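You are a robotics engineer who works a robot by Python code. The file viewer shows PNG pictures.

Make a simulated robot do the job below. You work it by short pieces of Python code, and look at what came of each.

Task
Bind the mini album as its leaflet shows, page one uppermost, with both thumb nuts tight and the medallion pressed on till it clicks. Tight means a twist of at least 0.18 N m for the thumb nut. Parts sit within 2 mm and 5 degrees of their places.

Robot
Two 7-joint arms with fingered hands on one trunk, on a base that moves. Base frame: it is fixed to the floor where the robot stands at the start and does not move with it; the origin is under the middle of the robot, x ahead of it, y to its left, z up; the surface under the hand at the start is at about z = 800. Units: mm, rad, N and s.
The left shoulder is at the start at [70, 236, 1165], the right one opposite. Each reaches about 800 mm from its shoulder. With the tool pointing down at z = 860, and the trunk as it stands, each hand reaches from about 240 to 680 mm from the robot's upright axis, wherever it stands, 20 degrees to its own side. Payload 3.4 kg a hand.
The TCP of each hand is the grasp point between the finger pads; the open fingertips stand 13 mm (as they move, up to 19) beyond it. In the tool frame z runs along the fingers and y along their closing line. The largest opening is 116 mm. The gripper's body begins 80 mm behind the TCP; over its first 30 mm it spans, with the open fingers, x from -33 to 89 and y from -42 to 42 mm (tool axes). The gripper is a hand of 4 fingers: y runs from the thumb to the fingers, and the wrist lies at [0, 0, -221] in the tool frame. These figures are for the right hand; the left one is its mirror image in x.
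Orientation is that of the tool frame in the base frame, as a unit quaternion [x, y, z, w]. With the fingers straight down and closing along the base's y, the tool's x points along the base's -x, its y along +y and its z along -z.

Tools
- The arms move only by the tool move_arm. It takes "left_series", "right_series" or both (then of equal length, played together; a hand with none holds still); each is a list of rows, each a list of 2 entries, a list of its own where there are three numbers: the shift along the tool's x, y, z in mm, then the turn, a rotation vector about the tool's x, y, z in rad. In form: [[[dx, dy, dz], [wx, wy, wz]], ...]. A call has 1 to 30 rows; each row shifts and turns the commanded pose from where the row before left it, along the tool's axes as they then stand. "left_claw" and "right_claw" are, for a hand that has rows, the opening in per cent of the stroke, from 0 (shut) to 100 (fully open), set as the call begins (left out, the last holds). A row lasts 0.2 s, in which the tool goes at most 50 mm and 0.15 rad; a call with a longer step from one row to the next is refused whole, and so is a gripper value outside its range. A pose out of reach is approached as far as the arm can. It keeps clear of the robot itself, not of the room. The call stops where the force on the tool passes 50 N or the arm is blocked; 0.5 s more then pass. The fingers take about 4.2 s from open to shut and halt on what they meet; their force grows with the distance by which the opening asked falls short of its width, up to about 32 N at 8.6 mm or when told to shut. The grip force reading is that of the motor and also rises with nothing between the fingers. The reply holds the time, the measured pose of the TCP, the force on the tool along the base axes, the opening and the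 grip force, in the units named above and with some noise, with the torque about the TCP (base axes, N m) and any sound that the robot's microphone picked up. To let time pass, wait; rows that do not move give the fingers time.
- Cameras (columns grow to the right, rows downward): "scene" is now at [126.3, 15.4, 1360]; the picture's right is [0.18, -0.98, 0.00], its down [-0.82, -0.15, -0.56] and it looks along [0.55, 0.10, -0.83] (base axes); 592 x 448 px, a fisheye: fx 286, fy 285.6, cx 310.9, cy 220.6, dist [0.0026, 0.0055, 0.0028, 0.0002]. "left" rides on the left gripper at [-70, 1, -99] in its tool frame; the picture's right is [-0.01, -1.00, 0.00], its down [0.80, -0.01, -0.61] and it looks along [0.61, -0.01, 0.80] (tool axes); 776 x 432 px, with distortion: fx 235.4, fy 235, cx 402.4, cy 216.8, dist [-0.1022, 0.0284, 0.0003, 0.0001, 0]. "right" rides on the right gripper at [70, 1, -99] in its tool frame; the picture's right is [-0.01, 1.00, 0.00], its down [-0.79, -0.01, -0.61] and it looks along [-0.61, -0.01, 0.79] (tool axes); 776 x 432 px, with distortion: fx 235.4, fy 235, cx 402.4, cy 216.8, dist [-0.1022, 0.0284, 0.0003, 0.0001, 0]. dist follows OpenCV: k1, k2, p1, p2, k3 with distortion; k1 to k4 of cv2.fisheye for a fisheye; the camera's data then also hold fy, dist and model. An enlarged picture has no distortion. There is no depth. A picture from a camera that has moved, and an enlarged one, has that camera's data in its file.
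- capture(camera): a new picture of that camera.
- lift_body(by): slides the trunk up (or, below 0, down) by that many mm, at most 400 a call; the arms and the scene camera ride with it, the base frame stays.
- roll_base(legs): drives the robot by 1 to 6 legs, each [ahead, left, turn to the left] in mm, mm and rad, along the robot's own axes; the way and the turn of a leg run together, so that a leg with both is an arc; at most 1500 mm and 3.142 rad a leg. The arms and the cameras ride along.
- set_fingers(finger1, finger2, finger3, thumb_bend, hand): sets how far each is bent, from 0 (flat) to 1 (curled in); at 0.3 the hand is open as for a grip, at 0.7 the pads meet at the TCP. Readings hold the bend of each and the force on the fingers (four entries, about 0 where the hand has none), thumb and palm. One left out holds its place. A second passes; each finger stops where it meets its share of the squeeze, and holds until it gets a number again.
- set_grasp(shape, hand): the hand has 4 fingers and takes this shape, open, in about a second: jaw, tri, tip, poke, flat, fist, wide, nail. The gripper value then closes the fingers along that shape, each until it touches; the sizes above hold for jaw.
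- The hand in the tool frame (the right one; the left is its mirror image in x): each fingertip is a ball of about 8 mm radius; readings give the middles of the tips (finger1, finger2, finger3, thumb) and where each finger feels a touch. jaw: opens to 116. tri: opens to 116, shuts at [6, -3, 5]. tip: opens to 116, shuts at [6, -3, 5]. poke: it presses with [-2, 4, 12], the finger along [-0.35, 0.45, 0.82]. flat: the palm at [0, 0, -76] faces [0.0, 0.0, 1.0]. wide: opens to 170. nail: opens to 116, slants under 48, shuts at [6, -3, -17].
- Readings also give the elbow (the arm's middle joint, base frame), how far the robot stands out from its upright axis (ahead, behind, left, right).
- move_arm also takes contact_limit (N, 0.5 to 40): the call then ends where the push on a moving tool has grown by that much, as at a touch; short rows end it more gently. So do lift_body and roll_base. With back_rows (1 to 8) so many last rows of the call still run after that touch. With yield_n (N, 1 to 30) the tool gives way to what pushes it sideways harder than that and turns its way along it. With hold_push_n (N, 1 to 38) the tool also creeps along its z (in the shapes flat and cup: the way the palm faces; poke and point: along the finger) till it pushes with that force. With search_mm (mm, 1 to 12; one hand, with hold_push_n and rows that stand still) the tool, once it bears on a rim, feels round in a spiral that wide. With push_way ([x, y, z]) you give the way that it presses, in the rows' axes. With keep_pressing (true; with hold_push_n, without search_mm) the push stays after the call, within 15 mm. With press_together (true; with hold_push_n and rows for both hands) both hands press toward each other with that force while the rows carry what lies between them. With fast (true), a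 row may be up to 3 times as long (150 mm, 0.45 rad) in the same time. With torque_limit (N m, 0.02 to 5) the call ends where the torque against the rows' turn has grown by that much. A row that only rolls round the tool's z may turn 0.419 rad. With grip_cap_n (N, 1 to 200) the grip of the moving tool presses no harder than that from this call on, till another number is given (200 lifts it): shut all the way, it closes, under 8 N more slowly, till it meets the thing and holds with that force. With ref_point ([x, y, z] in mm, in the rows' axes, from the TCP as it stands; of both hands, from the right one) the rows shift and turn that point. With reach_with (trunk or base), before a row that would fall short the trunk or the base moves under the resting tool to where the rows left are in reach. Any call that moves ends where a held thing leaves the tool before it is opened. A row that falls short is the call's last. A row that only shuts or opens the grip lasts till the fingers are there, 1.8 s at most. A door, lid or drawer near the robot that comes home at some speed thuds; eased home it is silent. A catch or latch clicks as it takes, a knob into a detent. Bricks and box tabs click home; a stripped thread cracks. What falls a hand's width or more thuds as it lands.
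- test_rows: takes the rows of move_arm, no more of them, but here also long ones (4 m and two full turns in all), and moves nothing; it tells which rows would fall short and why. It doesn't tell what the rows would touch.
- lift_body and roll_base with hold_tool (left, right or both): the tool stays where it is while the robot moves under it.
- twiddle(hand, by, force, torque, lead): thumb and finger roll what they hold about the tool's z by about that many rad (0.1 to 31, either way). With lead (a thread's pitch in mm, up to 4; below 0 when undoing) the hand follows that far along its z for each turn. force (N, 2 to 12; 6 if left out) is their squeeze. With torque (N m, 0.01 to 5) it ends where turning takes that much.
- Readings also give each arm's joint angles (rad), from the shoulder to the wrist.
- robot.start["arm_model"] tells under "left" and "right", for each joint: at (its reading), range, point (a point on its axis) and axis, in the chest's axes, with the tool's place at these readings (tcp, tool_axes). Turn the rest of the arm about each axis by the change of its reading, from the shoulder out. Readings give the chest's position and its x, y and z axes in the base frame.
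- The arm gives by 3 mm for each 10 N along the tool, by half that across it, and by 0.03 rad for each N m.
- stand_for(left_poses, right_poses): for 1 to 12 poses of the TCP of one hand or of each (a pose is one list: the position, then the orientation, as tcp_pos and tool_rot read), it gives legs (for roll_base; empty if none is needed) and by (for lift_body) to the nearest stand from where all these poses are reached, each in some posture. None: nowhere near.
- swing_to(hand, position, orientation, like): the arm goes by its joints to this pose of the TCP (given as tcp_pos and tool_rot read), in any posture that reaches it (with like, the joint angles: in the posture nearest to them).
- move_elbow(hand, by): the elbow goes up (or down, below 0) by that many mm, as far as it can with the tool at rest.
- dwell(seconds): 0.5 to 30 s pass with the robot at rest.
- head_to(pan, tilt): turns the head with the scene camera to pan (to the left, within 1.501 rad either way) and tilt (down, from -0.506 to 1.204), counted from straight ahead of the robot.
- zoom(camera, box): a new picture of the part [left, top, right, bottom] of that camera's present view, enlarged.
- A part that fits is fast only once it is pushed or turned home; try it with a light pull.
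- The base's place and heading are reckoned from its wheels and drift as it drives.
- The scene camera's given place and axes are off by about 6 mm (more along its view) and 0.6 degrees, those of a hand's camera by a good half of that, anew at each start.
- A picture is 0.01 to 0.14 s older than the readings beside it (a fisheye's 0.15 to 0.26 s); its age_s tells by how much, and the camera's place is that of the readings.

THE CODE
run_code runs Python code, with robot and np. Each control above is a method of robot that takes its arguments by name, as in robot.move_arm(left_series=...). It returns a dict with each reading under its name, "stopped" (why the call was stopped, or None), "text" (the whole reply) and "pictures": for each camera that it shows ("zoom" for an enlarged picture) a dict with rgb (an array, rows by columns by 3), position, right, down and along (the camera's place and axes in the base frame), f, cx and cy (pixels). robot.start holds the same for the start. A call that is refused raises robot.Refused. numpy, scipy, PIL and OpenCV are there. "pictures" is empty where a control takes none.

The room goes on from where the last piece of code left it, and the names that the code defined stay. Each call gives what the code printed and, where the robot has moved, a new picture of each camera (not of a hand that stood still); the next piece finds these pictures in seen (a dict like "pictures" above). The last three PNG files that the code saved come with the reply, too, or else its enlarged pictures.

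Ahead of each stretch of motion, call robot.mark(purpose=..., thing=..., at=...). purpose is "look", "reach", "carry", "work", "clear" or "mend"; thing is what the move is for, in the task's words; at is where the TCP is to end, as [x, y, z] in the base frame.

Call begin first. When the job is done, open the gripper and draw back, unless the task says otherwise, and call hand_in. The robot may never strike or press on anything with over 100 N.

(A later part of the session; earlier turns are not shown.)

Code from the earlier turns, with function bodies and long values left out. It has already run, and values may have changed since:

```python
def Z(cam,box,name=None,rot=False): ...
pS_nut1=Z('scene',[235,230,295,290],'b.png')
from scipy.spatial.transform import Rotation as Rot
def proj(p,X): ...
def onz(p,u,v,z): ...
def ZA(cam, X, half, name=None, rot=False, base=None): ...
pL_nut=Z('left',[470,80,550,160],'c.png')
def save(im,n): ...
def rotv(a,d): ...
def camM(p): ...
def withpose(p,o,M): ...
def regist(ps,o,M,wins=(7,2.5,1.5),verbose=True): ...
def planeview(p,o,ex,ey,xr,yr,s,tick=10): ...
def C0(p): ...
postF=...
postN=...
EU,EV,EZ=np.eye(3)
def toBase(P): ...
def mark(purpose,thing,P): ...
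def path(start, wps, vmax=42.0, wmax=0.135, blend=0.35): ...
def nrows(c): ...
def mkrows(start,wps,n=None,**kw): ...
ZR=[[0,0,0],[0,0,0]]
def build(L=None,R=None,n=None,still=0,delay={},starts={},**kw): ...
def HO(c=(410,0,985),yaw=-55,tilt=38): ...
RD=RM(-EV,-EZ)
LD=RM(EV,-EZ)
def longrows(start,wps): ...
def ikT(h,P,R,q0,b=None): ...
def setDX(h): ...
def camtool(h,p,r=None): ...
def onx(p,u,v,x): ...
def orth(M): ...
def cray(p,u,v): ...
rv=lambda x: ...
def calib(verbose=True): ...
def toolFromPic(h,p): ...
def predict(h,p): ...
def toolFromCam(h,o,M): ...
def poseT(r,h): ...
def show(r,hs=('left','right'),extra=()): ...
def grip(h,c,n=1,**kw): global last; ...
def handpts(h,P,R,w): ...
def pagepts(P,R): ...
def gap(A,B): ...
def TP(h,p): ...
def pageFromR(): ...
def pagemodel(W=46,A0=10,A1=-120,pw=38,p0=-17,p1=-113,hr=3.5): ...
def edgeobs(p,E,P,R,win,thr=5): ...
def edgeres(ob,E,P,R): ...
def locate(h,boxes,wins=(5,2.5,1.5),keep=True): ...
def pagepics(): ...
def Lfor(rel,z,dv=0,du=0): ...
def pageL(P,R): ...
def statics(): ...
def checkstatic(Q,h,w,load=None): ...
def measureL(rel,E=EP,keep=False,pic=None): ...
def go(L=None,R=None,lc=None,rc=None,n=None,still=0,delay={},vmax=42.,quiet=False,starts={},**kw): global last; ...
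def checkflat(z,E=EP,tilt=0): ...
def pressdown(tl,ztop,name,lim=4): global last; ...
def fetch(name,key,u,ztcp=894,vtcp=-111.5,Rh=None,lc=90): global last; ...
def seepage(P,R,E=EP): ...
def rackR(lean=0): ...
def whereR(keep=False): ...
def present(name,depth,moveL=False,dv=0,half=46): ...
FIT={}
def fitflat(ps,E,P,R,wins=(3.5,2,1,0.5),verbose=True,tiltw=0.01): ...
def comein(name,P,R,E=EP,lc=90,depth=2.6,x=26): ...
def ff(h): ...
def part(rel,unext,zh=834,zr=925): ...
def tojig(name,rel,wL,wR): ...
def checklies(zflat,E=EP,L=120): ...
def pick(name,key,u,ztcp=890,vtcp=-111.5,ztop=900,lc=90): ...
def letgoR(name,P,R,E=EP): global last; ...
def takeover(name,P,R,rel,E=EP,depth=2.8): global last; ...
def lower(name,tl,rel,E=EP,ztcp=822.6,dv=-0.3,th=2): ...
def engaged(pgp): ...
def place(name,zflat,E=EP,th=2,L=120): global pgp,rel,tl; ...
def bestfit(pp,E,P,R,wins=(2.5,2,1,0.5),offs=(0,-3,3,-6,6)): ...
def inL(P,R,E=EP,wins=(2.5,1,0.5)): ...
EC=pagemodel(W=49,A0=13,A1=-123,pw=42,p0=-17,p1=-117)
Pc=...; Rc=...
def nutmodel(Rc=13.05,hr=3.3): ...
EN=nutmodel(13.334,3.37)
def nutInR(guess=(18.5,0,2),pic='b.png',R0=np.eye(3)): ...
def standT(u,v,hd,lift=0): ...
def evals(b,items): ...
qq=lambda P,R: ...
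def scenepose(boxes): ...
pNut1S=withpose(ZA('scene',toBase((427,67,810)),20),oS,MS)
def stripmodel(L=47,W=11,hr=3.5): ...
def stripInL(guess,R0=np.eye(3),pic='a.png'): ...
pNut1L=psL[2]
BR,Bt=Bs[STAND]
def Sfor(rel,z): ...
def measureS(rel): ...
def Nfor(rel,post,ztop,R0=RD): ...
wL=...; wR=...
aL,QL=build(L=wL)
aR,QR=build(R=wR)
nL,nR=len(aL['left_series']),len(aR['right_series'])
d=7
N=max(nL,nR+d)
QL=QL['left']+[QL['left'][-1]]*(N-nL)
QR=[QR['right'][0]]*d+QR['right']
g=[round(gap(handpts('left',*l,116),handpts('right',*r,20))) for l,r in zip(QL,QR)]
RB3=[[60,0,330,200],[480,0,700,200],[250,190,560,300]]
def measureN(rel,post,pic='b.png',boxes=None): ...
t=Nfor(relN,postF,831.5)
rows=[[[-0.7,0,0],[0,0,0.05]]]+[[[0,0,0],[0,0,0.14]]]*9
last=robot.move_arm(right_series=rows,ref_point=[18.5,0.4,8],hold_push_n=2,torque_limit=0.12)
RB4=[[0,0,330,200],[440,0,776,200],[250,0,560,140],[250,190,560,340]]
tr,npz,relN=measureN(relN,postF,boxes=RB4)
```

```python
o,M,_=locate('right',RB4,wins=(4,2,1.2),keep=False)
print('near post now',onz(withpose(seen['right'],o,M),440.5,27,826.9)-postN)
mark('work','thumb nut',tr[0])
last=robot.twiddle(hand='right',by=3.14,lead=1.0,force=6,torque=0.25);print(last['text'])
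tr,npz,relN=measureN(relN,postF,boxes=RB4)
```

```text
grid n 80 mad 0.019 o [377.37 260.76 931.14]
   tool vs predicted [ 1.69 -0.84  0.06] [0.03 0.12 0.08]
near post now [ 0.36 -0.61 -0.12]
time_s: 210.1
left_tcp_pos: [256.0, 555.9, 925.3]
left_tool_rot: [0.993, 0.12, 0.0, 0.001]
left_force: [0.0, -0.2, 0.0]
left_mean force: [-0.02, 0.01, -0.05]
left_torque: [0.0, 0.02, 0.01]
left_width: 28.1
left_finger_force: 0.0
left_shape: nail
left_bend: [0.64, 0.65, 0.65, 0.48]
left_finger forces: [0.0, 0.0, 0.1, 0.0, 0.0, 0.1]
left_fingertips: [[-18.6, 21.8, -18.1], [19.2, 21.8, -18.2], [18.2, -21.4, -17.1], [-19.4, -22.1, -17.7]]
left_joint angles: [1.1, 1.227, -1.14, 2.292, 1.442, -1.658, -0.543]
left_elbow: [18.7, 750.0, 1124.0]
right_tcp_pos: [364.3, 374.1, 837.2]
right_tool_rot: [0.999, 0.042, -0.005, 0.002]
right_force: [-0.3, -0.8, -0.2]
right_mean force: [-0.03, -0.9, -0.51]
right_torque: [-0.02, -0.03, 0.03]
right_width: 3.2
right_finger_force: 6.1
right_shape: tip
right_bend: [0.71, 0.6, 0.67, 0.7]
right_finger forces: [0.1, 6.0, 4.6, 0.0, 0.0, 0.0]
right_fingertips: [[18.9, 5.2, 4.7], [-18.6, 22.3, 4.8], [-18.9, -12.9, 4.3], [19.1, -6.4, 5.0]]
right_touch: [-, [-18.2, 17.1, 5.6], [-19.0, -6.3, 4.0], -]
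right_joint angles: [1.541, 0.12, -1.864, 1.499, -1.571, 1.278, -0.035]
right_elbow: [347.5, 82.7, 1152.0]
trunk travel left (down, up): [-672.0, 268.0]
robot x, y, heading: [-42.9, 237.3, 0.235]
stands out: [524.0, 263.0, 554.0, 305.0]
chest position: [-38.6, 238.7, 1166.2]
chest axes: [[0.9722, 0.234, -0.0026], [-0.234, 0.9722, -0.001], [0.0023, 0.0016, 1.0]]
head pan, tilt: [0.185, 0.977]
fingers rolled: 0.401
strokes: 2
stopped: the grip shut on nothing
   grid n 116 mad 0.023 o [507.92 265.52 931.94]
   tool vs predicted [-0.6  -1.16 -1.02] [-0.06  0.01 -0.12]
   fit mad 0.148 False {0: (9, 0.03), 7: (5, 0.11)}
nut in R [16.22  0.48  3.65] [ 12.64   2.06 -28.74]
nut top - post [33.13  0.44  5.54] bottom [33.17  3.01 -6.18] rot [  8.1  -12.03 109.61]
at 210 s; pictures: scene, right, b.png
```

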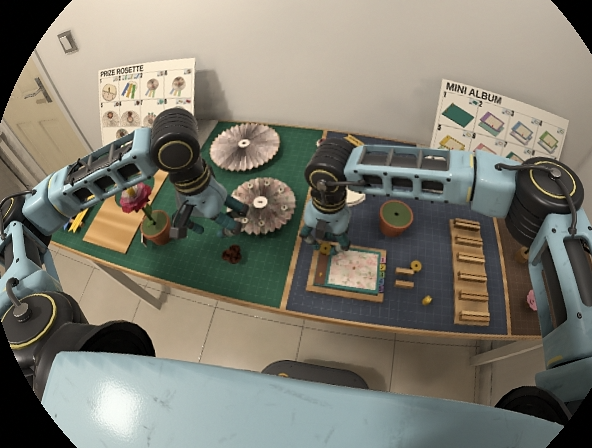

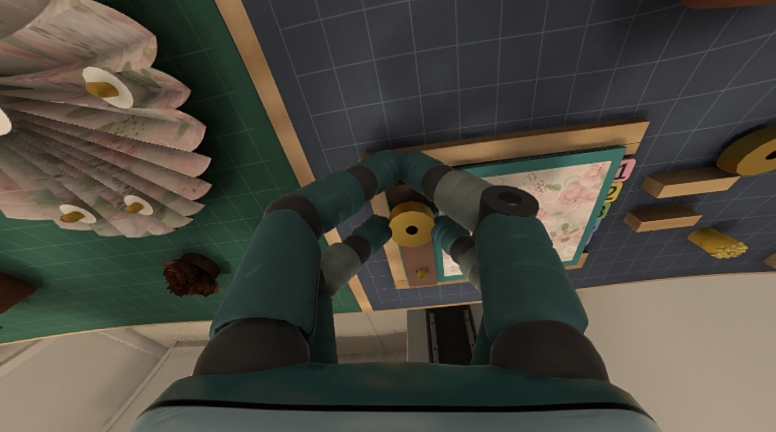

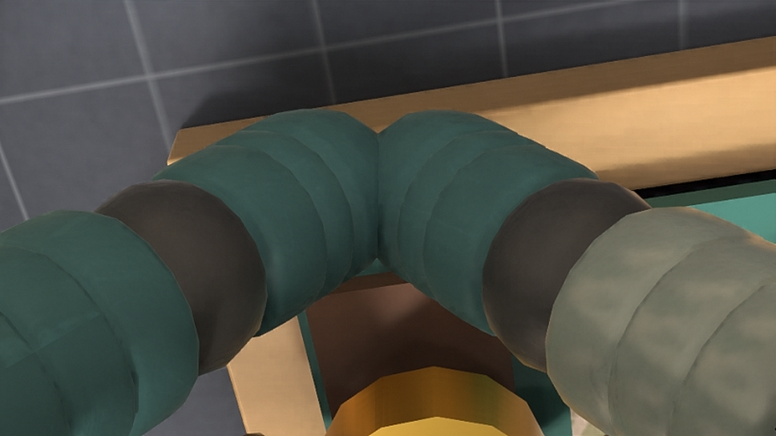

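```python
RB5=[[250,0,560,140],[440,0,776,200],[0,0,330,200],[250,190,560,340],[560,150,776,300]]
def nutOnPost(post,z0,pic='b.png',boxes=None):
    o,M,_=locate('right',boxes or RB5,wins=(4,2,1.2),keep=False);tr=toolFromCam('right',o,M)
    b=withpose(robot.capture(camera='right')['pictures']['right'],o,M);u,v=proj(b,[post[0],post[1],z0])[0]
    q=withpose(Z('right',[int(u-63),int(v-40),int(u+63),int(v+36)],pic),o,M);best=None
    for a in (0,8.6,17.1):
        P,R=fitflat([q],EN,np.array([post[0],post[1],z0]),rotv(EZ,a)@RD,(2,1.2,0.8,0.4),tiltw=0.01,verbose=False)
        sc=FIT['mad']
        if best is None or sc<best[0]: best=(sc,P,R)
    sc,P,R=best;yaw=np.degrees(Rot.from_matrix(R@RD.T).as_rotvec())
    print('nut mad %.3f'%sc,'off',P[:2]-post[:2],'top z %.2f'%P[2],'tilt',yaw[:2],'yaw mod 25.7: %.1f'%(yaw[2]%(360/14)),'in tool',tr[1].T@(P-tr[0]),'hand yaw %.1f'%np.degrees(Rot.from_matrix(tr[1]@RD.T).as_rotvec()[2]),'tcp z %.1f'%tr[0][2])
    return tr,P,R,(o,M)
tr,Pn,Rn,cam=nutOnPost(postF,833.3)
q=withpose(Z('right',[340,130,640,300],'a.png'),*cam)
oS,MS=scenepose([[280,230,380,330],[360,230,460,330],[350,140,450,250],[420,200,520,340]])
ps_=withpose(Z('scene',[295,225,390,310],'c.png'),oS,MS)
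Pc2,Rc2=fitflat([ps_,q],EC,Pc,Rc,(2,1,0.5),tiltw=1);print('cover',Pc2-Pc,np.degrees(Rot.from_matrix(Rc2@LD.T).as_rotvec()))
```

```text
grid n 168 mad 0.024 o [507.89 265.47 931.97]
   tool vs predicted [-0.6  -1.17 -1.  ] [-0.04 -0.   -0.12]
nut mad 0.008 off [-1.48  0.81] top z 833.56 tilt [-0.07  0.02] yaw mod 25.7: 4.8 in tool [-18.06   5.34   2.72] hand yaw 81.3 tcp z 836.1
   grid n 591 mad 0.032 o [ 139.8   252.41 1369.08]
   scene vs predicted [0.87 0.67 0.26]
   fit mad 0.039 True {0: (89, -0.01), 1: (80, 0.0), 2: (75, -0.01), 3: (70, -0.03), 4: (59, -0.04), 5: (53, 0.0), 6: (82, -0.0), 7: (3, -0.25), 8: (9, -0.16)}
cover [0.79 1.19 0.13] [-0.01  0.01  0.4 ]
at 210 s; pictures: b.png, a.png, c.png
```

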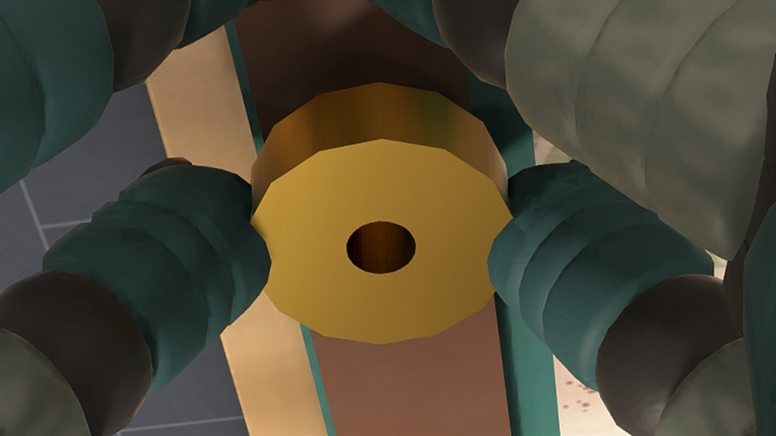

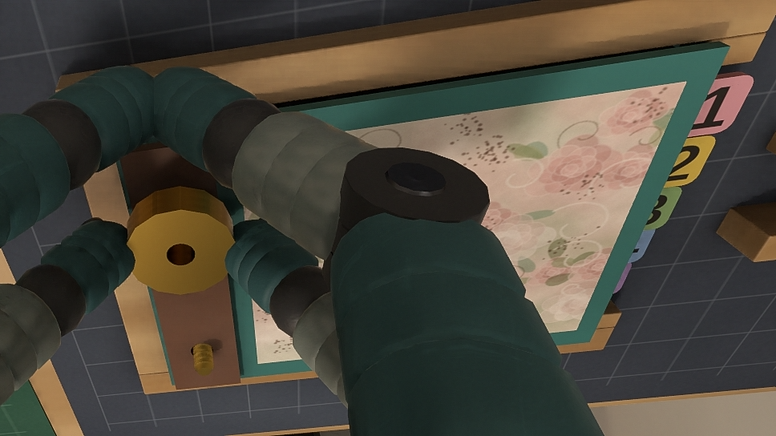

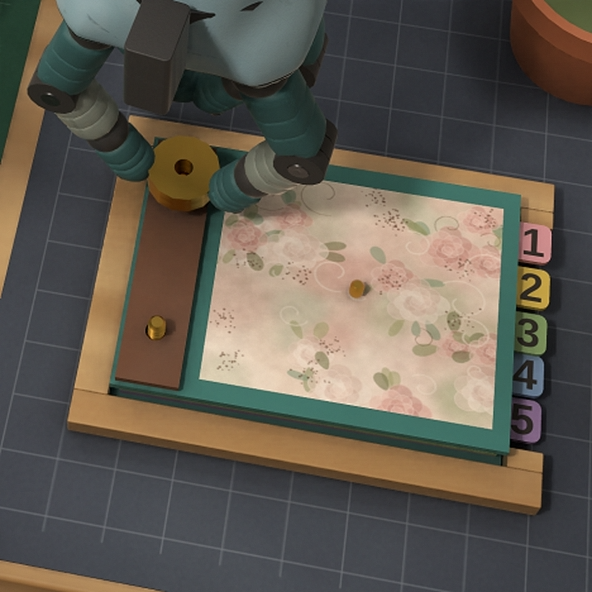

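```python
EN=nutmodel(13.05,3.3)
tr,Pn,Rn,cam=nutOnPost(postF,835.5);ref=tr[1].T@(Pn-tr[0])
def turn(ang,ref,step=0.4,**kw):
    global last
    n=int(np.ceil(abs(ang)/step+1));w=np.array([min(1,(i+0.9)/2.0,(n-i-0.1)/2.0) for i in range(n)]);w=w/w.sum()*ang
    if np.abs(w).max()>step*1.04: n+=1;w=np.array([min(1,(i+0.9)/2.0,(n-i-0.1)/2.0) for i in range(n)]);w=w/w.sum()*ang
    last=robot.move_arm(right_series=[[[0,0,0],[0,0,float(a)]] for a in w],ref_point=[float(ref[0]),float(ref[1]),5.0],**kw);show(last,['right'],extra=('right_fingertips',))
mark('work','thumb nut',tr[0])
try: turn(2.85,ref,hold_push_n=2,torque_limit=0.12)
except robot.Refused as e:
    print('refused',e);turn(2.85,ref,0.142,hold_push_n=2,torque_limit=0.12)
tr,Pn,Rn,cam=nutOnPost(postF,Pn[2]-0.5)
```

```text
grid n 168 mad 0.024 o [507.89 265.47 931.97]
   tool vs predicted [-0.6  -1.17 -1.  ] [-0.04 -0.   -0.12]
nut mad 0.006 off [0.37 0.63] top z 835.67 tilt [-0.03 -0.03] yaw mod 25.7: 4.8 in tool [-16.22   5.25   0.58] hand yaw 81.3 tcp z 836.1
refused row 1 steps farther than a row can; nothing moved
t 215.1 stopped: None
  right T [408.2 267.7 835.1] F [0.2, 0.7, 1.9] Tq [0.0, 0.01, 0.04] w 8.2 grip 2.9 [0.0, 3.6, 3.2, 0.0, 0.0, 0.1] q [ 1.5   0.2  -1.83  1.67 -1.66  1.31  2.92]
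  * right_touch [None, [-18.7, 16.9, 3.9], [-17.5, -7.7, 3.5], None]
   right_fingertips [[19.7, 4.9, 4.0], [-18.6, 22.3, 4.8], [-18.9, -12.9, 4.3], [20.0, -8.2, 3.7]]
   grid n 81 mad 0.026 o [343.72 258.24 931.87]
   tool vs predicted [ 1.81 -0.91 -0.1 ] [0.01 0.01 0.02]
nut mad 0.005 off [0.76 0.8 ] top z 835.23 tilt [0.01 0.01] yaw mod 25.7: 1.1 in tool [-15.27   4.76  -0.26] hand yaw -81.6 tcp z 835.0
at 216 s; pictures: scene, right, b.png
```

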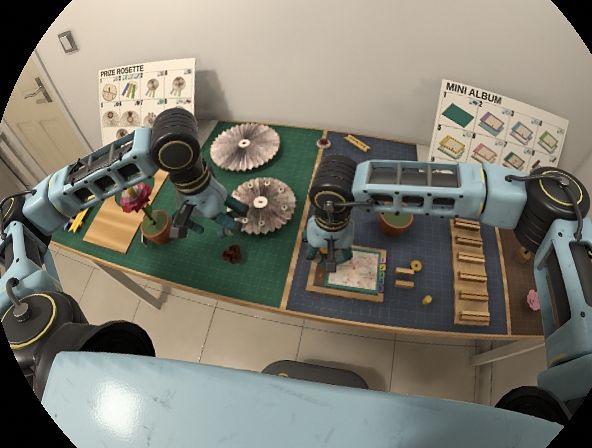

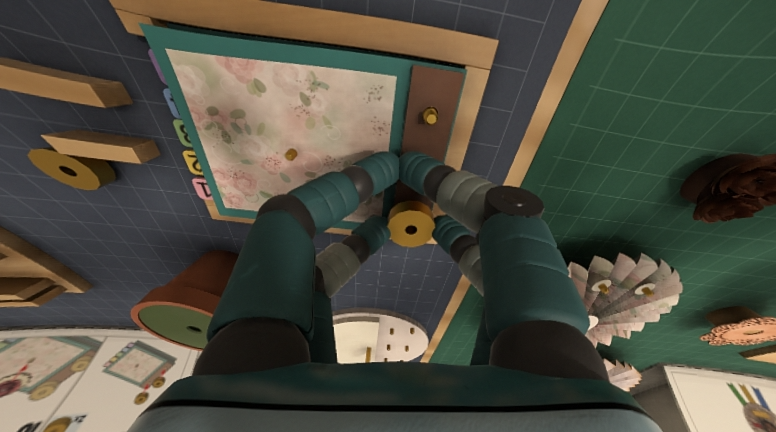

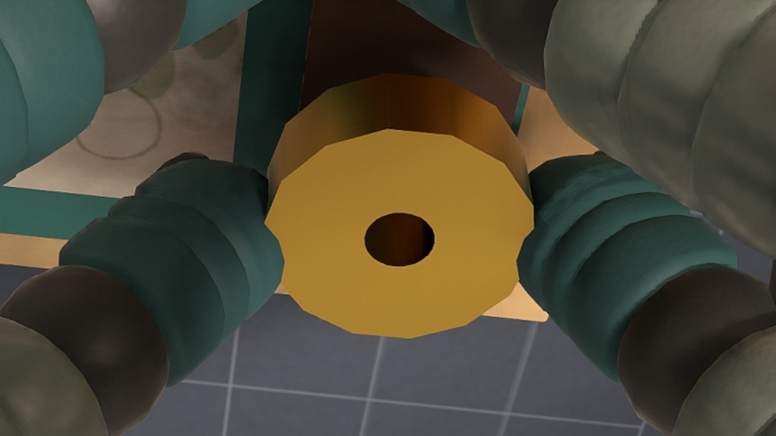

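```python
GP=np.array([18.5,0.3,0])
def rowsfrom(Q): return [[(a[1].T@(b[0]-a[0])).tolist(),Rot.from_matrix(a[1].T@b[1]).as_rotvec().tolist()] for a,b in zip(Q[:-1],Q[1:])]
def ease(n,r=2.5):
    w=np.array([min(1,(i+0.9)/r,(n-i-0.1)/r) for i in range(n)]);return np.cumsum(w)/w.sum()
def windback(tr,Pn,yaw0,yaw1,n=18):
    global last
    off0=tr[1].T@(Pn-tr[0]);off1=GP+[0,0,1.5];Q=[tr]
    for k,s in enumerate(ease(n)):
        R=rotv(EZ,yaw0+(yaw1-yaw0)*s)@RD;fx=min(1,(k+1)/6);fx=fx*fx*(3-2*fx);fy=min(1,(k+1)/2)
        Q.append((Pn-R@(off0+(off1-off0)*[fx,fy,fy]),R))
    last=robot.move_arm(right_series=rowsfrom(Q),fast=True);show(last,['right'])
grip('right',36)
windback(tr,Pn,-81.6,238)
tr,Pn,Rn,cam=nutOnPost(postF,Pn[2])
```

```text
t 219.3 stopped: None
  right T [409.2 267.4 834.7] F [0.9, 0.3, 0.3] Tq [-0.01, 0.0, 0.02] w 43.5 grip 0.0 [0.0, 0.0, 0.1, 0.1, 0.0, 0.0] q [ 1.5   0.2  -1.83  1.67 -1.66  1.31  2.92]
  * left_mean force [0.12, 0.29, -0.02]
  * right_mean force [-0.42, 0.1, 0.71]
   right_fingertips [[18.9, 29.3, 4.1], [-19.6, 29.1, 5.5], [-18.4, -29.1, 5.0], [18.7, -29.6, 5.0]]
t 223.5 stopped: None
  right T [439.  264.7 836.3] F [0.4, 0.2, -0.6] Tq [0.01, 0.0, -0.01] w 42.1 grip 0.0 [0.0, 0.0, 0.0, 0.1, 0.1, 0.0] q [ 1.55  0.17 -1.87  1.56 -1.59  1.26 -2.75]
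   grid n 147 mad 0.022 o [384.56 299.98 933.01]
   tool vs predicted [ 1.27 -1.01 -0.29] [ 0.06  0.22 -0.02]
nut mad 0.010 off [-0.3  0.3] top z 835.32 tilt [0.02 0.08] yaw mod 25.7: 1.6 in tool [19.5  -0.93  0.84] hand yaw -122.1 tcp z 836.0
at 224 s; pictures: scene, right, b.png
```

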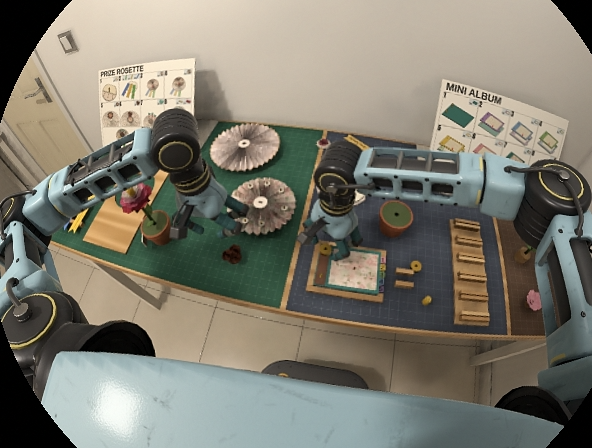

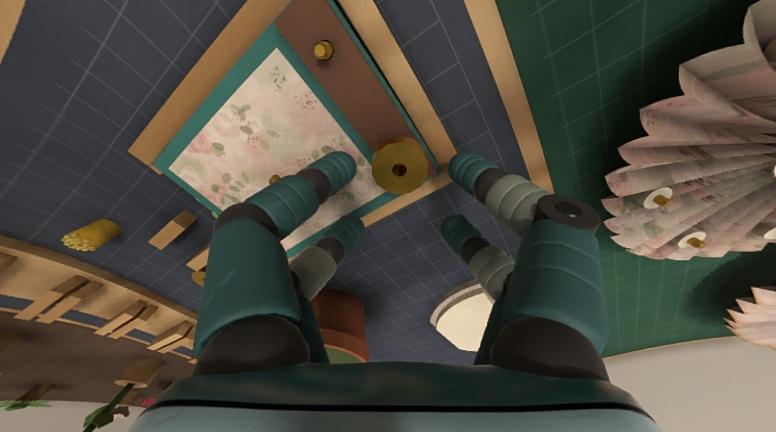

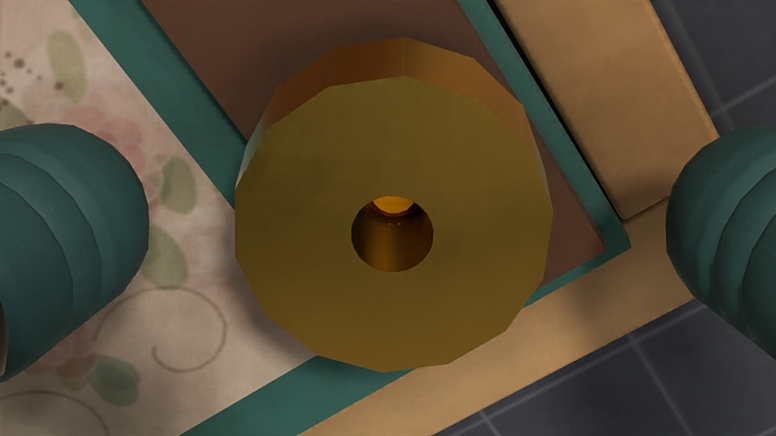

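```python
def regrip(tr,Pn,cap=8):
    global last
    d=tr[1].T@(Pn-tr[0])-GP-[0,0,1.5]
    last=robot.move_arm(right_series=[[d.tolist(),[0,0,0]]]+[ZR]*5,right_claw=0,grip_cap_n=cap);show(last,['right'],extra=('right_fingertips',))
def runstroke(ang,ref,lim=0.1,n=28):
    global last
    s=np.diff(np.r_[0,ease(n,2)])*ang
    last=robot.move_arm(right_series=[[[0,0,float(a/2/np.pi)],[0,0,float(a)]] for a in s],ref_point=[float(ref[0]),float(ref[1]),5.0],fast=True,torque_limit=lim);show(last,['right'],extra=('right_fingertips',))
mark('work','thumb nut',tr[0])
regrip(tr,Pn)
tr,Pn,Rn,cam=nutOnPost(postF,Pn[2]);ref=tr[1].T@(Pn-tr[0])
if ff('right')[[0,3]].min()>2:
    runstroke(5.62,ref)
    tr,Pn,Rn,cam=nutOnPost(postF,Pn[2]-0.9)
```

```text
t 225.3 stopped: None
  right T [438.3 264.  836.2] F [-0.2, 0.2, 0.0] Tq [-0.01, 0.04, 0.02] w 16.7 grip 0.0 [0.1, 0.0, 0.0, 0.1, 0.3, 0.0] q [ 1.55  0.18 -1.87  1.57 -1.6   1.26 -2.75]
  * left_mean force [0.16, -0.14, -0.01]
  * right_mean force [-0.09, -0.28, 0.08]
   right_fingertips [[19.0, 19.9, 4.8], [-19.6, 9.6, 4.2], [-19.9, -6.9, 4.8], [19.0, -19.7, 4.0]]
   grid n 126 mad 0.020 o [383.62 299.58 932.84]
   tool vs predicted [ 1.36 -1.06 -0.01] [ 0.06 -0.04 -0.06]
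nut mad 0.014 off [-0.09  0.58] top z 835.21 tilt [0.04 0.1 ] yaw mod 25.7: 1.6 in tool [19.35  0.2   1.  ] hand yaw -122.3 tcp z 836.2
at 226 s; pictures: scene, right, b.png
```

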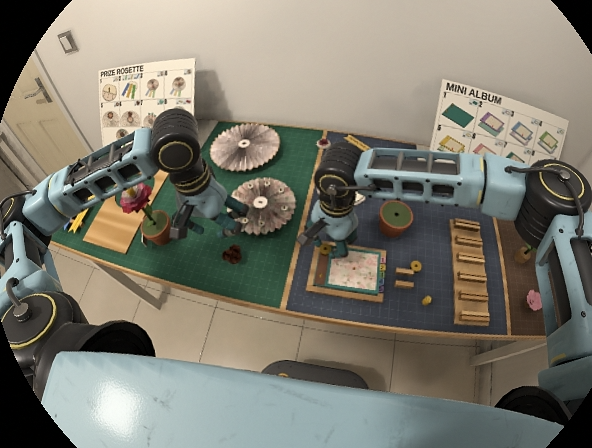

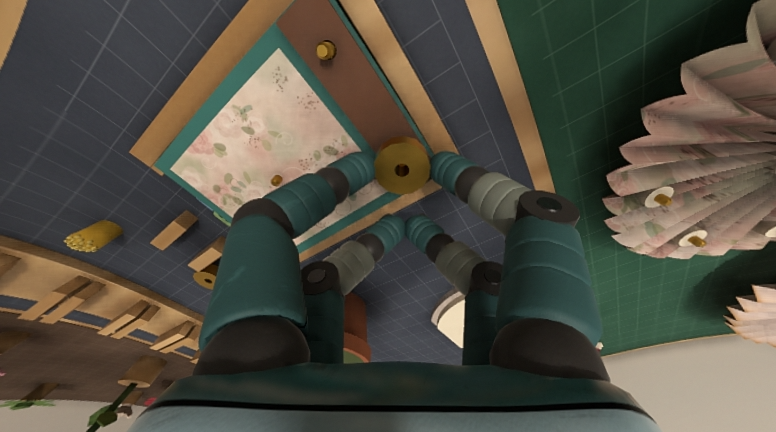

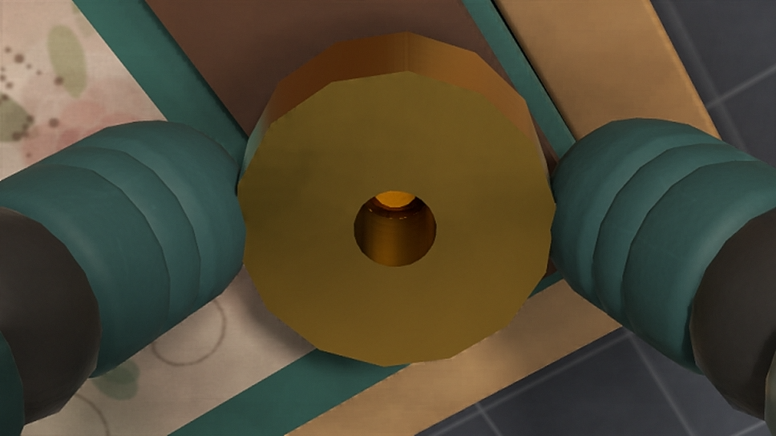

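```python
def settle(minf=4):
    global last
    for i in range(3):
        if ff('right')[[0,3]].min()>minf: return True
        last=robot.dwell(seconds=0.6);print(ff('right'))
    return ff('right')[[0,3]].min()>minf
if settle():
    runstroke(5.62,(19.0,0.2))
    tr,Pn,Rn,cam=nutOnPost(postF,Pn[2]-0.9)
```

```text
[6.4 0.1 0.  6.4]
t 232.4 stopped: None
  right T [438.9 276.1 837.5] F [-0.4, 0.4, 0.1] Tq [0.03, -0.05, 0.03] w 14.9 grip 7.9 [6.8, 0.0, 0.0, 0.2, 6.9, 0.0] q [ 1.49  0.15 -1.8   1.52 -1.64  1.32  2.87]
  * right_touch [[18.8, 12.2, 4.5], None, None, [18.7, -12.3, 3.9]]
   right_fingertips [[18.7, 18.1, 4.7], [-18.9, 6.9, 3.6], [-19.0, -3.3, 3.9], [18.8, -17.6, 4.1]]
   grid n 67 mad 0.018 o [375.01 269.79 933.4 ]
   tool vs predicted [ 2.77 -0.61 -0.83] [-0.02 -0.1   0.11]
nut mad 0.011 off [-1.18  0.73] top z 836.19 tilt [-0.18 -0.94] yaw mod 25.7: 15.8 in tool [19.4   0.11  0.57] hand yaw -84.4 tcp z 836.7
at 232 s; pictures: scene, right, b.png
```

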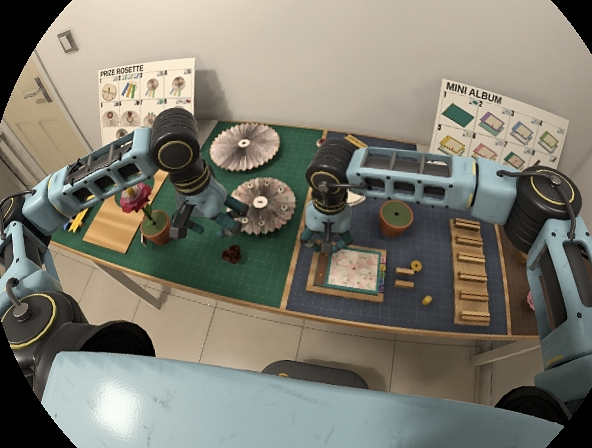

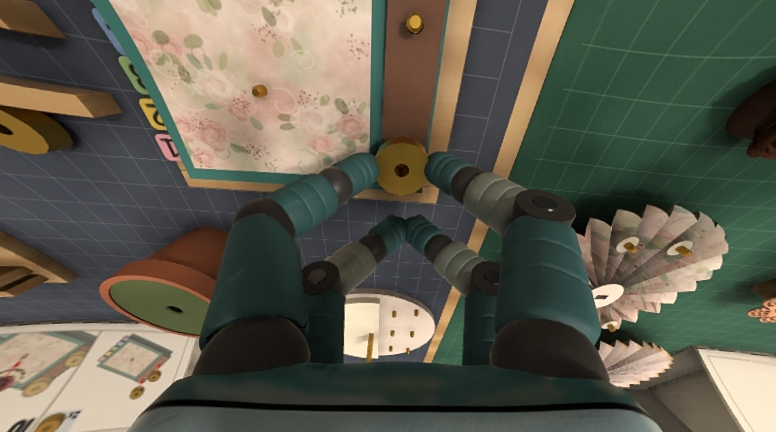

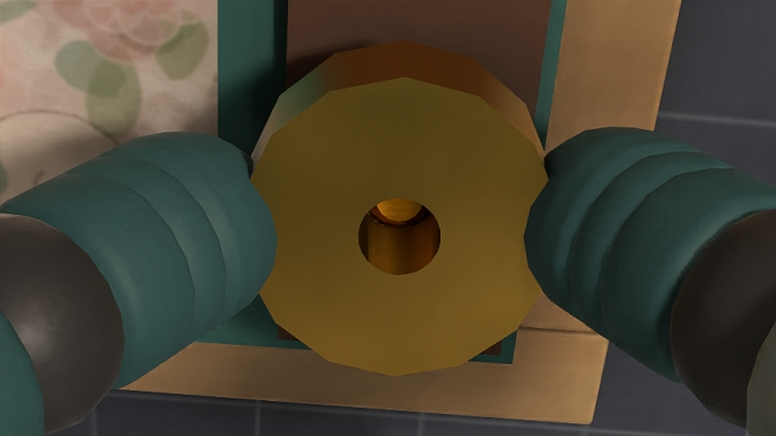

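```python
last=robot.move_arm(right_series=[[[-1,0,2.2],[0,0,0]]]);print(last['right_force'])
grip('right',33)
Pn=np.array([postF[0],postF[1]+0.5,834.3])
tr=poseT(last,'right');tr,Pn,Rn,cam=nutOnPost(postF,834.3)
windback(tr,Pn,-84.4,238)
tr,Pn,Rn,cam=nutOnPost(postF,Pn[2])
```

```text
[-0.3, 1.5, 0.5]
t 234.3 stopped: None
  right T [440.4 276.  835.2] F [-0.4, 0.2, -0.8] Tq [0.04, -0.02, 0.01] w 38.4 grip 0.1 [0.1, 0.0, 0.0, 0.0, 0.0, 0.0] q [ 1.48  0.14 -1.8   1.51 -1.64  1.32  2.86]
  * left_mean force [0.01, 0.07, -0.02]
  * right_mean force [-0.14, 0.14, 0.45]
   right_fingertips [[19.3, 28.2, 5.2], [-18.9, 26.4, 4.7], [-19.0, -26.5, 4.9], [19.5, -27.3, 5.3]]
   grid n 78 mad 0.016 o [375.82 270.08 931.44]
   tool vs predicted [ 1.98 -0.3  -0.54] [ 0.09 -0.05 -0.08]
nut mad 0.009 off [-0.44  0.6 ] top z 834.45 tilt [-0.01  0.08] yaw mod 25.7: 15.8 in tool [19.43 -0.21  0.32] hand yaw -84.5 tcp z 834.7
t 238.4 stopped: None
  right T [438.5 263.  837.4] F [0.5, 0.0, -0.2] Tq [-0.02, -0.01, 0.03] w 38.0 grip 0.1 [0.1, 0.1, 0.0, 0.1, 0.0, 0.1] q [ 1.56  0.17 -1.88  1.56 -1.58  1.26 -2.76]
   grid n 143 mad 0.023 o [382.97 299.57 932.36]
   tool vs predicted [ 0.45 -0.35 -1.59] [ 0.13 -0.09 -0.22]
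nut mad 0.011 off [-0.4   0.55] top z 834.42 tilt [0.17 0.2 ] yaw mod 25.7: 15.8 in tool [19.2   0.85  1.38] hand yaw -121.9 tcp z 835.8
at 238 s; pictures: scene, right, b.png
```

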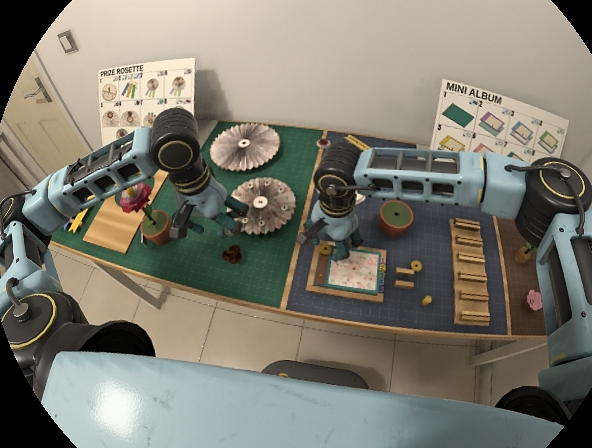

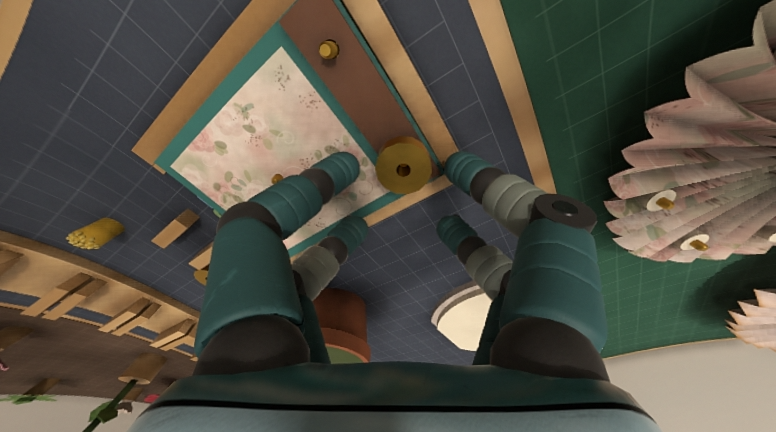

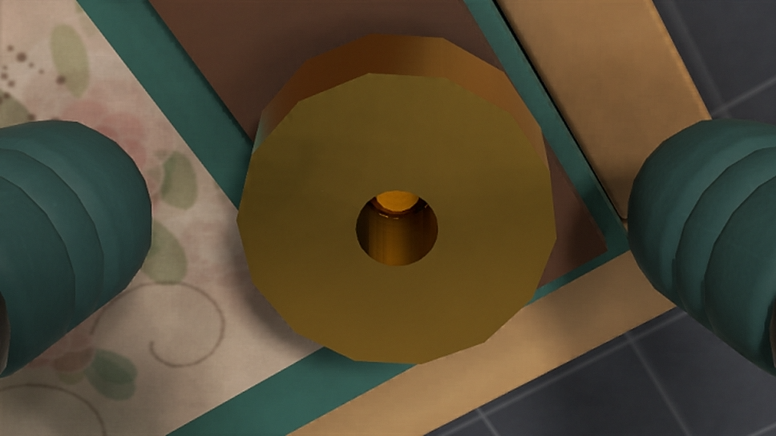

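```python
def regrip(tr,Pn,cap=8):
    global last
    d=tr[1].T@(Pn-tr[0])-GP-[0,0,1.5]
    rows=[[d.tolist(),[0,0,0]]]+[ZR]*7 if np.abs(d).max()>0.9 else [ZR]*8
    last=robot.move_arm(right_series=rows,right_claw=0,grip_cap_n=cap);print('grip',ff('right'),last['right_fingertips'])
    return settle(cap/2)
def pushstroke(ang,ref,lim=0.1,step=0.146,push=2.5):
    global last
    n=int(np.ceil(ang/step));j0=last['right_joint angles'][6]
    for m in ([n] if n<=30 else [n//2,n-n//2]):
        last=robot.move_arm(right_series=[[[0,0,ang/n/2/np.pi],[0,0,ang/n]]]*m,ref_point=[float(ref[0]),float(ref[1]),5.0],hold_push_n=push,torque_limit=lim);show(last,['right'])
        if last['stopped']: break
    print('turned',last['right_joint angles'][6]-j0)
GP=np.array([18.8,0.3,0])
if regrip(tr,Pn):
    pushstroke(5.62,(19.1,0.5))
    tr,Pn,Rn,cam=nutOnPost(postF,Pn[2]-0.9)
    p=Z('left',[130,150,230,220],'a.png',True)
```

```text
grip [7.  0.  0.  7.2] [[19.2, 19.2, 5.1], [-19.0, 5.2, 3.8], [-19.2, -6.5, 4.8], [19.6, -16.5, 4.8]]
t 246.5 stopped: None
  right T [405.2 277.4 835.1] F [2.3, 1.6, 3.6] Tq [0.0, -0.05, 0.06] w 13.4 grip 8.3 [7.4, 0.0, 0.0, 0.0, 8.8, 0.0] q [ 1.5   0.16 -1.83  1.66 -1.68  1.31  0.12]
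  * right_touch [[19.0, 12.6, 3.5], None, None, [18.4, -10.9, 4.1]]
t 251.0 stopped: None
  right T [441.9 276.3 833.6] F [1.6, 0.0, 2.1] Tq [0.01, 0.02, 0.05] w 13.8 grip 7.4 [7.5, 0.0, 0.1, 0.0, 8.5, 0.0] q [ 1.39  0.16 -1.7   1.51 -1.74  1.4   2.84]
  * right_touch [[19.0, 11.8, 4.2], None, None, [17.6, -12.6, 4.5]]
turned 5.599
   grid n 69 mad 0.020 o [375.68 269.24 930.52]
   tool vs predicted [ 0.32 -1.    0.15] [ 0.01 -0.06  0.12]
nut mad 0.009 off [-0.44  0.63] top z 833.51 tilt [-0.12  0.05] yaw mod 25.7: 5.8 in tool [19.17  0.43  0.32] hand yaw -83.8 tcp z 833.7
at 251 s; pictures: scene, right, b.png, a.png
```

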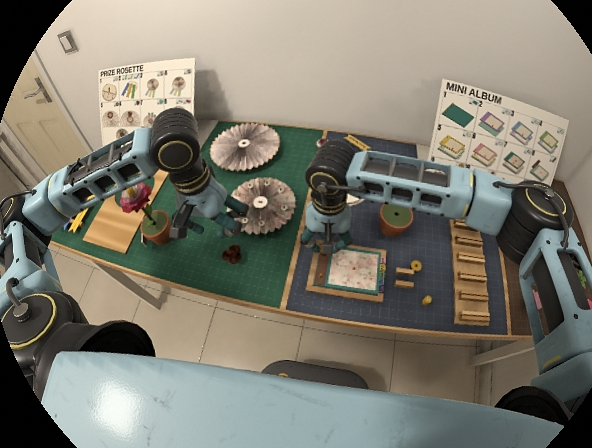

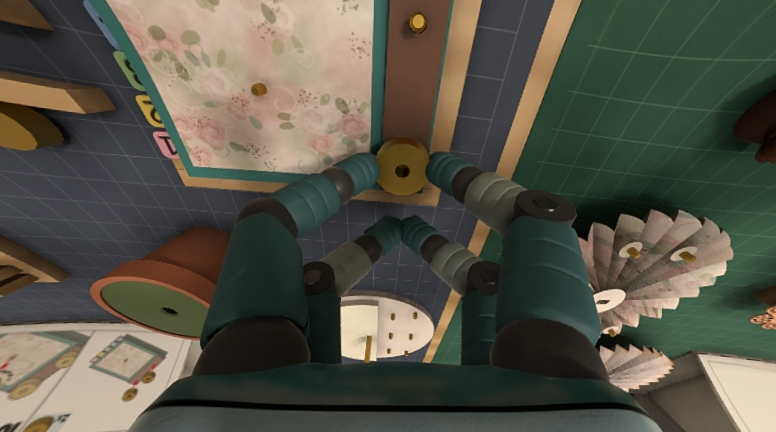

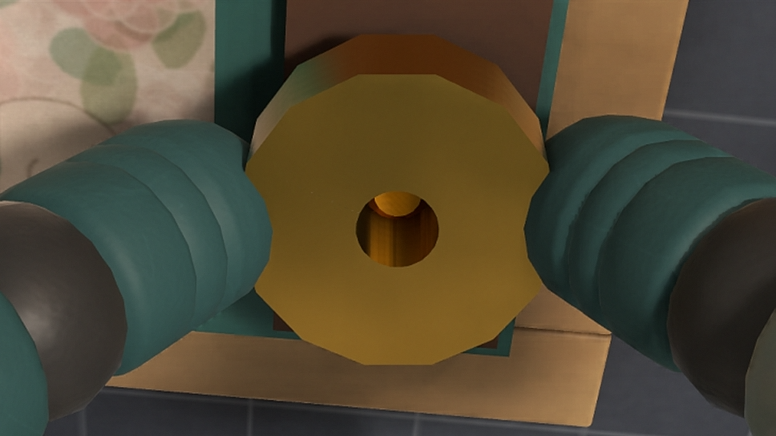

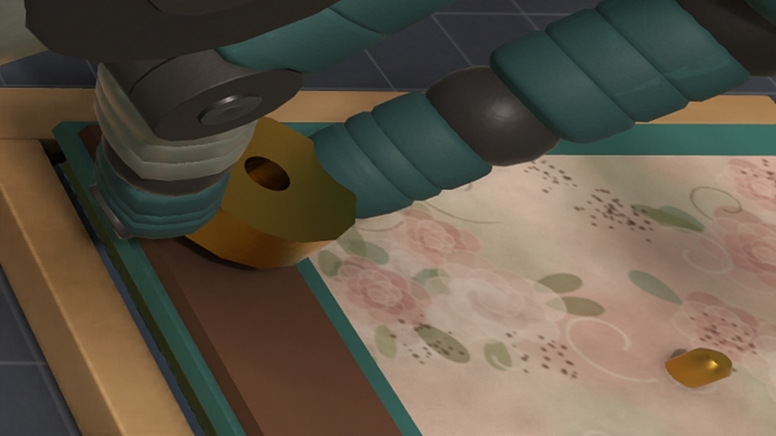

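```python
b=withpose(seen['right'],*cam);u,v=proj(b,[postF[0],postF[1],833.52])[0]
q=withpose(Z('right',[int(u-63),int(v-40),int(u+63),int(v+36)]),*cam)
c1=onz(q,397,74.5,Pn[2])
for z in (819,819.5,820,820.5,821): print(z,np.linalg.norm(onz(q,397,35,z)[:2]-Pn[:2]),np.linalg.norm(c1[:2]-Pn[:2]))
def nuttorque():
    P,R=poseT(last,'right');F=BR@np.array(last.get('right_mean force',last['right_force']));T=BR@np.array(last['right_torque']);r=R@np.array([19,0.3,5])/1000
    return float((T-np.cross(r,F))[2])
grip('right',33)
windback(tr,Pn,-83.8,238)
tr,Pn,Rn,cam=nutOnPost(postF,Pn[2])
if regrip(tr,Pn,14):
    pushstroke(5.62,(19.1,0.4),lim=0.12)
    print('torque about nut',nuttorque())
    tr,Pn,Rn,cam=nutOnPost(postF,Pn[2]-0.7)
```

```text
819 10.822013183822335 12.66775671221708
819.5 10.986929512504807 12.66775671221708
820 11.151846540920806 12.66775671221708
820.5 11.316764238479086 12.66775671221708
821 11.481682576345877 12.66775671221708
t 252.2 stopped: None
  right T [440.7 276.3 833.5] F [0.3, -0.9, 0.1] Tq [0.04, -0.02, -0.02] w 39.4 grip 0.0 [0.1, 0.0, 0.0, 0.0, 0.0, 0.1] q [ 1.39  0.16 -1.7   1.51 -1.74  1.4   2.85]
  * left_mean force [0.07, -0.07, 0.17]
  * right_mean force [0.46, -0.02, 0.57]
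   right_fingertips [[19.0, 28.2, 5.0], [-18.6, 27.3, 3.8], [-19.4, -26.8, 4.4], [17.9, -28.0, 5.0]]
t 256.3 stopped: None
  right T [437.3 262.7 833.9] F [0.5, -0.4, -0.5] Tq [0.0, 0.01, 0.02] w 39.2 grip 0.0 [0.0, 0.0, 0.1, 0.0, 0.1, 0.0] q [ 1.53  0.18 -1.86  1.57 -1.61  1.27 -2.75]
   grid n 141 mad 0.025 o [382.22 298.72 930.34]
   tool vs predicted [ 1.36 -0.58  0.02] [ 0.09 -0.09 -0.33]
nut mad 0.011 off [-0.4  -0.26] top z 833.59 tilt [0.05 0.16] yaw mod 25.7: 5.6 in tool [18.83  0.72  0.31] hand yaw -122.1 tcp z 833.9
grip [11.4  0.   0.  11.6] [[19.0, 18.3, 4.5], [-18.8, 6.4, 3.8], [-19.2, -4.9, 4.3], [18.5, -17.7, 3.9]]
t 262.9 stopped: None
  right T [406.2 278.4 833. ] F [3.5, -1.0, 2.1] Tq [-0.02, -0.1, -0.01] w 13.9 grip 13.9 [13.0, 0.0, 0.1, 0.0, 11.6, 0.1] q [ 1.46  0.17 -1.79  1.66 -1.72  1.35  0.12]
  * right_touch [[19.3, 13.5, 4.1], None, None, [17.6, -11.9, 3.4]]
t 267.5 stopped: None
  right T [440.2 276.9 832.9] F [-0.2, 0.4, 4.0] Tq [-0.01, 0.09, 0.03] w 13.7 grip 13.6 [13.5, 0.0, 0.1, 0.0, 13.6, 0.0] q [ 1.32  0.17 -1.62  1.52 -1.82  1.46  2.84]
  * right_touch [[19.2, 12.0, 3.5], None, None, [17.6, -12.5, 3.6]]
turned 5.586
torque about nut 0.03839666110363626
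   grid n 66 mad 0.020 o [375.06 269.79 929.2 ]
   tool vs predicted [ 2.1  -1.29  0.02] [0.03 0.02 0.15]
nut mad 0.011 off [-0.25  0.64] top z 832.62 tilt [0.   0.14] yaw mod 25.7: 21.2 in tool [19.14 -0.06  0.25] hand yaw -84.2 tcp z 832.9
at 267 s; pictures: scene, b.png
```

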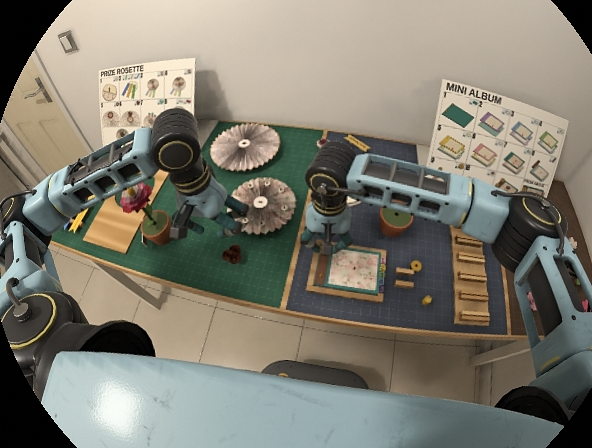

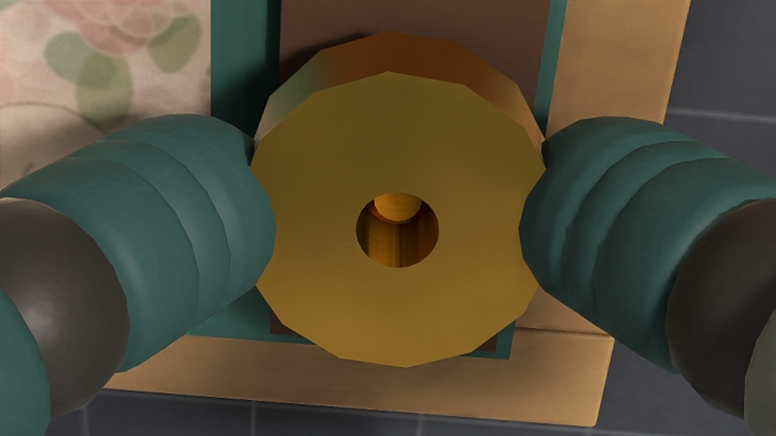

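```python
N1,RN1=fitflat([pNut1L],EN,np.array([427.3,67.2,813.5]),rotv(EZ,-9)@RD,(1.5,0.8,0.4),tiltw=0.5);print(N1,np.degrees(Rot.from_matrix(RN1@RD.T).as_rotvec()))
pn=withpose(ZA('scene',toBase((427,67,810)),20),oS,MS)
N1,RN1=fitflat([pNut1L,pNut1S,pn,C0(pL_nut),C0(pS_nut1)],EN,N1,RN1,(1,0.6),tiltw=0.5);print(N1,np.degrees(Rot.from_matrix(RN1@RD.T).as_rotvec()))
a=Z('right',[0,95,90,165])['rgb'];b=Z('left',[150,175,200,210])['rgb'][::-1,::-1]
save(np.hstack([a,b]),'a.png')
```

```text
fit mad 0.005 True {0: (47, -0.0), 7: (32, 0.01)}
[427.36  67.47 813.18] [-0.   -0.02 -9.15]
   fit mad 0.050 True {0: (266, 0.01), 7: (159, -0.02)}
[427.23  67.29 813.09] [-0.04  0.18 -9.05]
at 267 s; pictures: a.png
```

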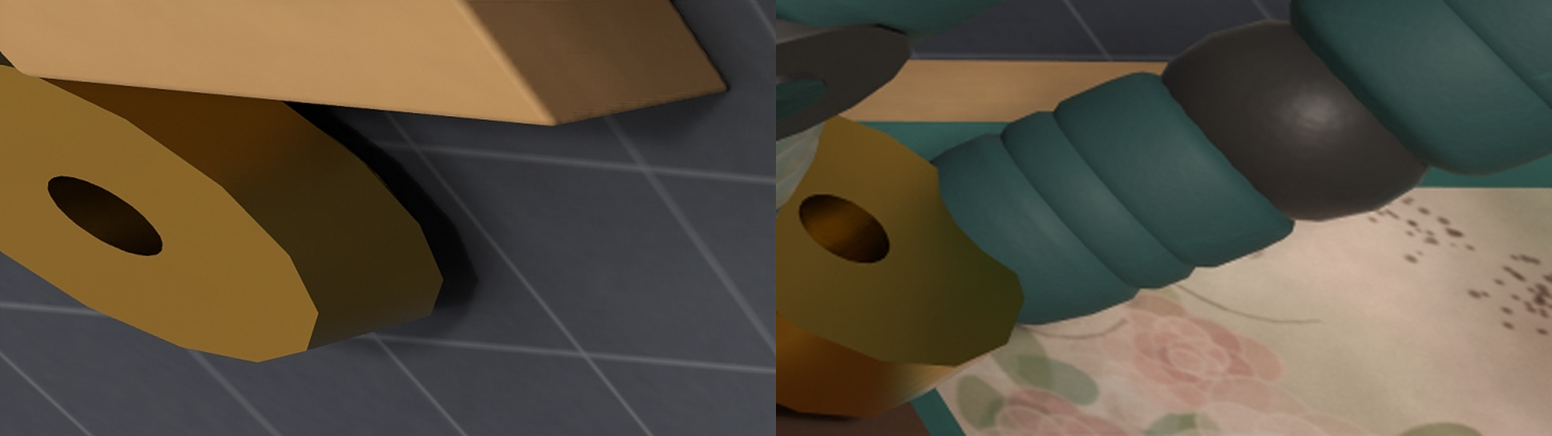

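```python
GZ_=2.6
def windback(tr,Pn,yaw0,yaw1,n=None):
    global last
    n=n or int(np.ceil(abs(np.radians(yaw1-yaw0))/0.36+2))
    off0=tr[1].T@(Pn-tr[0]);off1=GP+[0,0,GZ_];Q=[tr]
    for k,s in enumerate(ease(n)):
        R=rotv(EZ,yaw0+(yaw1-yaw0)*s)@RD;fy=min(1,(k+1)/2)
        Q.append((Pn-R@(off0+(off1-off0)*fy),R))
    last=robot.move_arm(right_series=rowsfrom(Q),fast=True);show(last,['right'])
def regrip(tr,Pn,cap=8):
    global last
    d=tr[1].T@(Pn-tr[0])-GP-[0,0,GZ_]
    rows=[[d.tolist(),[0,0,0]]]+[ZR]*7 if np.abs(d).max()>0.8 else [ZR]*8
    last=robot.move_arm(right_series=rows,right_claw=0,grip_cap_n=cap);print('grip',ff('right'),last['right_fingertips'])
    return settle(cap/2)
grip('right',33)
windback(tr,Pn,-84.2,243)
tr,Pn,Rn,cam=nutOnPost(postF,Pn[2])
if regrip(tr,Pn,16):
    pushstroke(5.75,(19.1,0.4),lim=0.12)
    print('torque about nut',nuttorque())
    tr,Pn,Rn,cam=nutOnPost(postF,Pn[2]-0.7)
```

```text
t 268.8 stopped: None
  right T [441.6 275.8 833.7] F [-0.6, 0.7, 0.0] Tq [-0.01, 0.01, -0.01] w 39.3 grip 0.0 [0.1, 0.0, 0.0, 0.1, 0.1, 0.1] q [ 1.32  0.17 -1.62  1.52 -1.83  1.46  2.84]
  * left_mean force [0.29, 0.17, -0.01]
  * right_mean force [-0.09, 0.17, 1.49]
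   right_fingertips [[19.2, 28.2, 3.8], [-19.1, 25.7, 3.5], [-19.4, -27.2, 4.1], [18.3, -27.3, 4.1]]
t 272.9 stopped: None
  right T [436.8 265.3 835. ] F [-0.7, -0.6, -0.1] Tq [-0.02, -0.03, -0.01] w 39.4 grip 0.0 [0.1, 0.1, 0.0, 0.1, 0.0, 0.1] q [ 1.51  0.18 -1.83  1.56 -1.64  1.31 -2.84]
   grid n 147 mad 0.025 o [380.34 296.87 930.79]
   tool vs predicted [ 2.65 -0.6  -0.66] [ 0.05 -0.03 -0.13]
nut mad 0.008 off [-0.38 -0.28] top z 832.62 tilt [-0.01  0.04] yaw mod 25.7: 20.8 in tool [18.18 -0.36  1.74] hand yaw -117.2 tcp z 834.4
grip [0.2 0.1 0.  0.2] [[18.9, 20.9, 4.4], [-19.0, 10.0, 3.8], [-19.3, -6.2, 4.1], [18.0, -19.9, 5.3]]
[3.6 0.1 0.1 3.5]
[13.8  0.1  0.1 13. ]
t 280.9 stopped: None
  right T [405.  279.  833.5] F [1.8, -0.4, 1.9] Tq [0.0, -0.06, -0.01] w 14.0 grip 16.0 [14.0, 0.0, 0.0, 0.0, 13.8, 0.0] q [ 1.4   0.18 -1.74  1.66 -1.76  1.4   0.15]
  * right_touch [[19.6, 12.6, 3.5], None, None, [18.1, -12.1, 4.4]]
t 285.5 stopped: None
  right T [440.9 275.2 833.5] F [0.0, -1.7, 4.3] Tq [-0.02, 0.07, 0.07] w 14.0 grip 16.0 [13.8, 0.1, 0.0, 0.0, 14.8, 0.0] q [ 1.24  0.17 -1.54  1.51 -1.89  1.53  2.86]
  * right_touch [[18.9, 11.7, 3.0], None, None, [18.3, -12.0, 2.8]]
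turned 5.698
torque about nut 0.038913161451497244
   grid n 68 mad 0.018 o [375.37 271.67 929.52]
   tool vs predicted [ 1.51 -1.41 -0.59] [ 0.08 -0.03 -0.02]
nut mad 0.008 off [-0.5  -0.05] top z 831.78 tilt [0.02 0.36] yaw mod 25.7: 9.6 in tool [19.39  0.23  1.19] hand yaw -86.8 tcp z 832.9
at 285 s; pictures: scene, b.png
```

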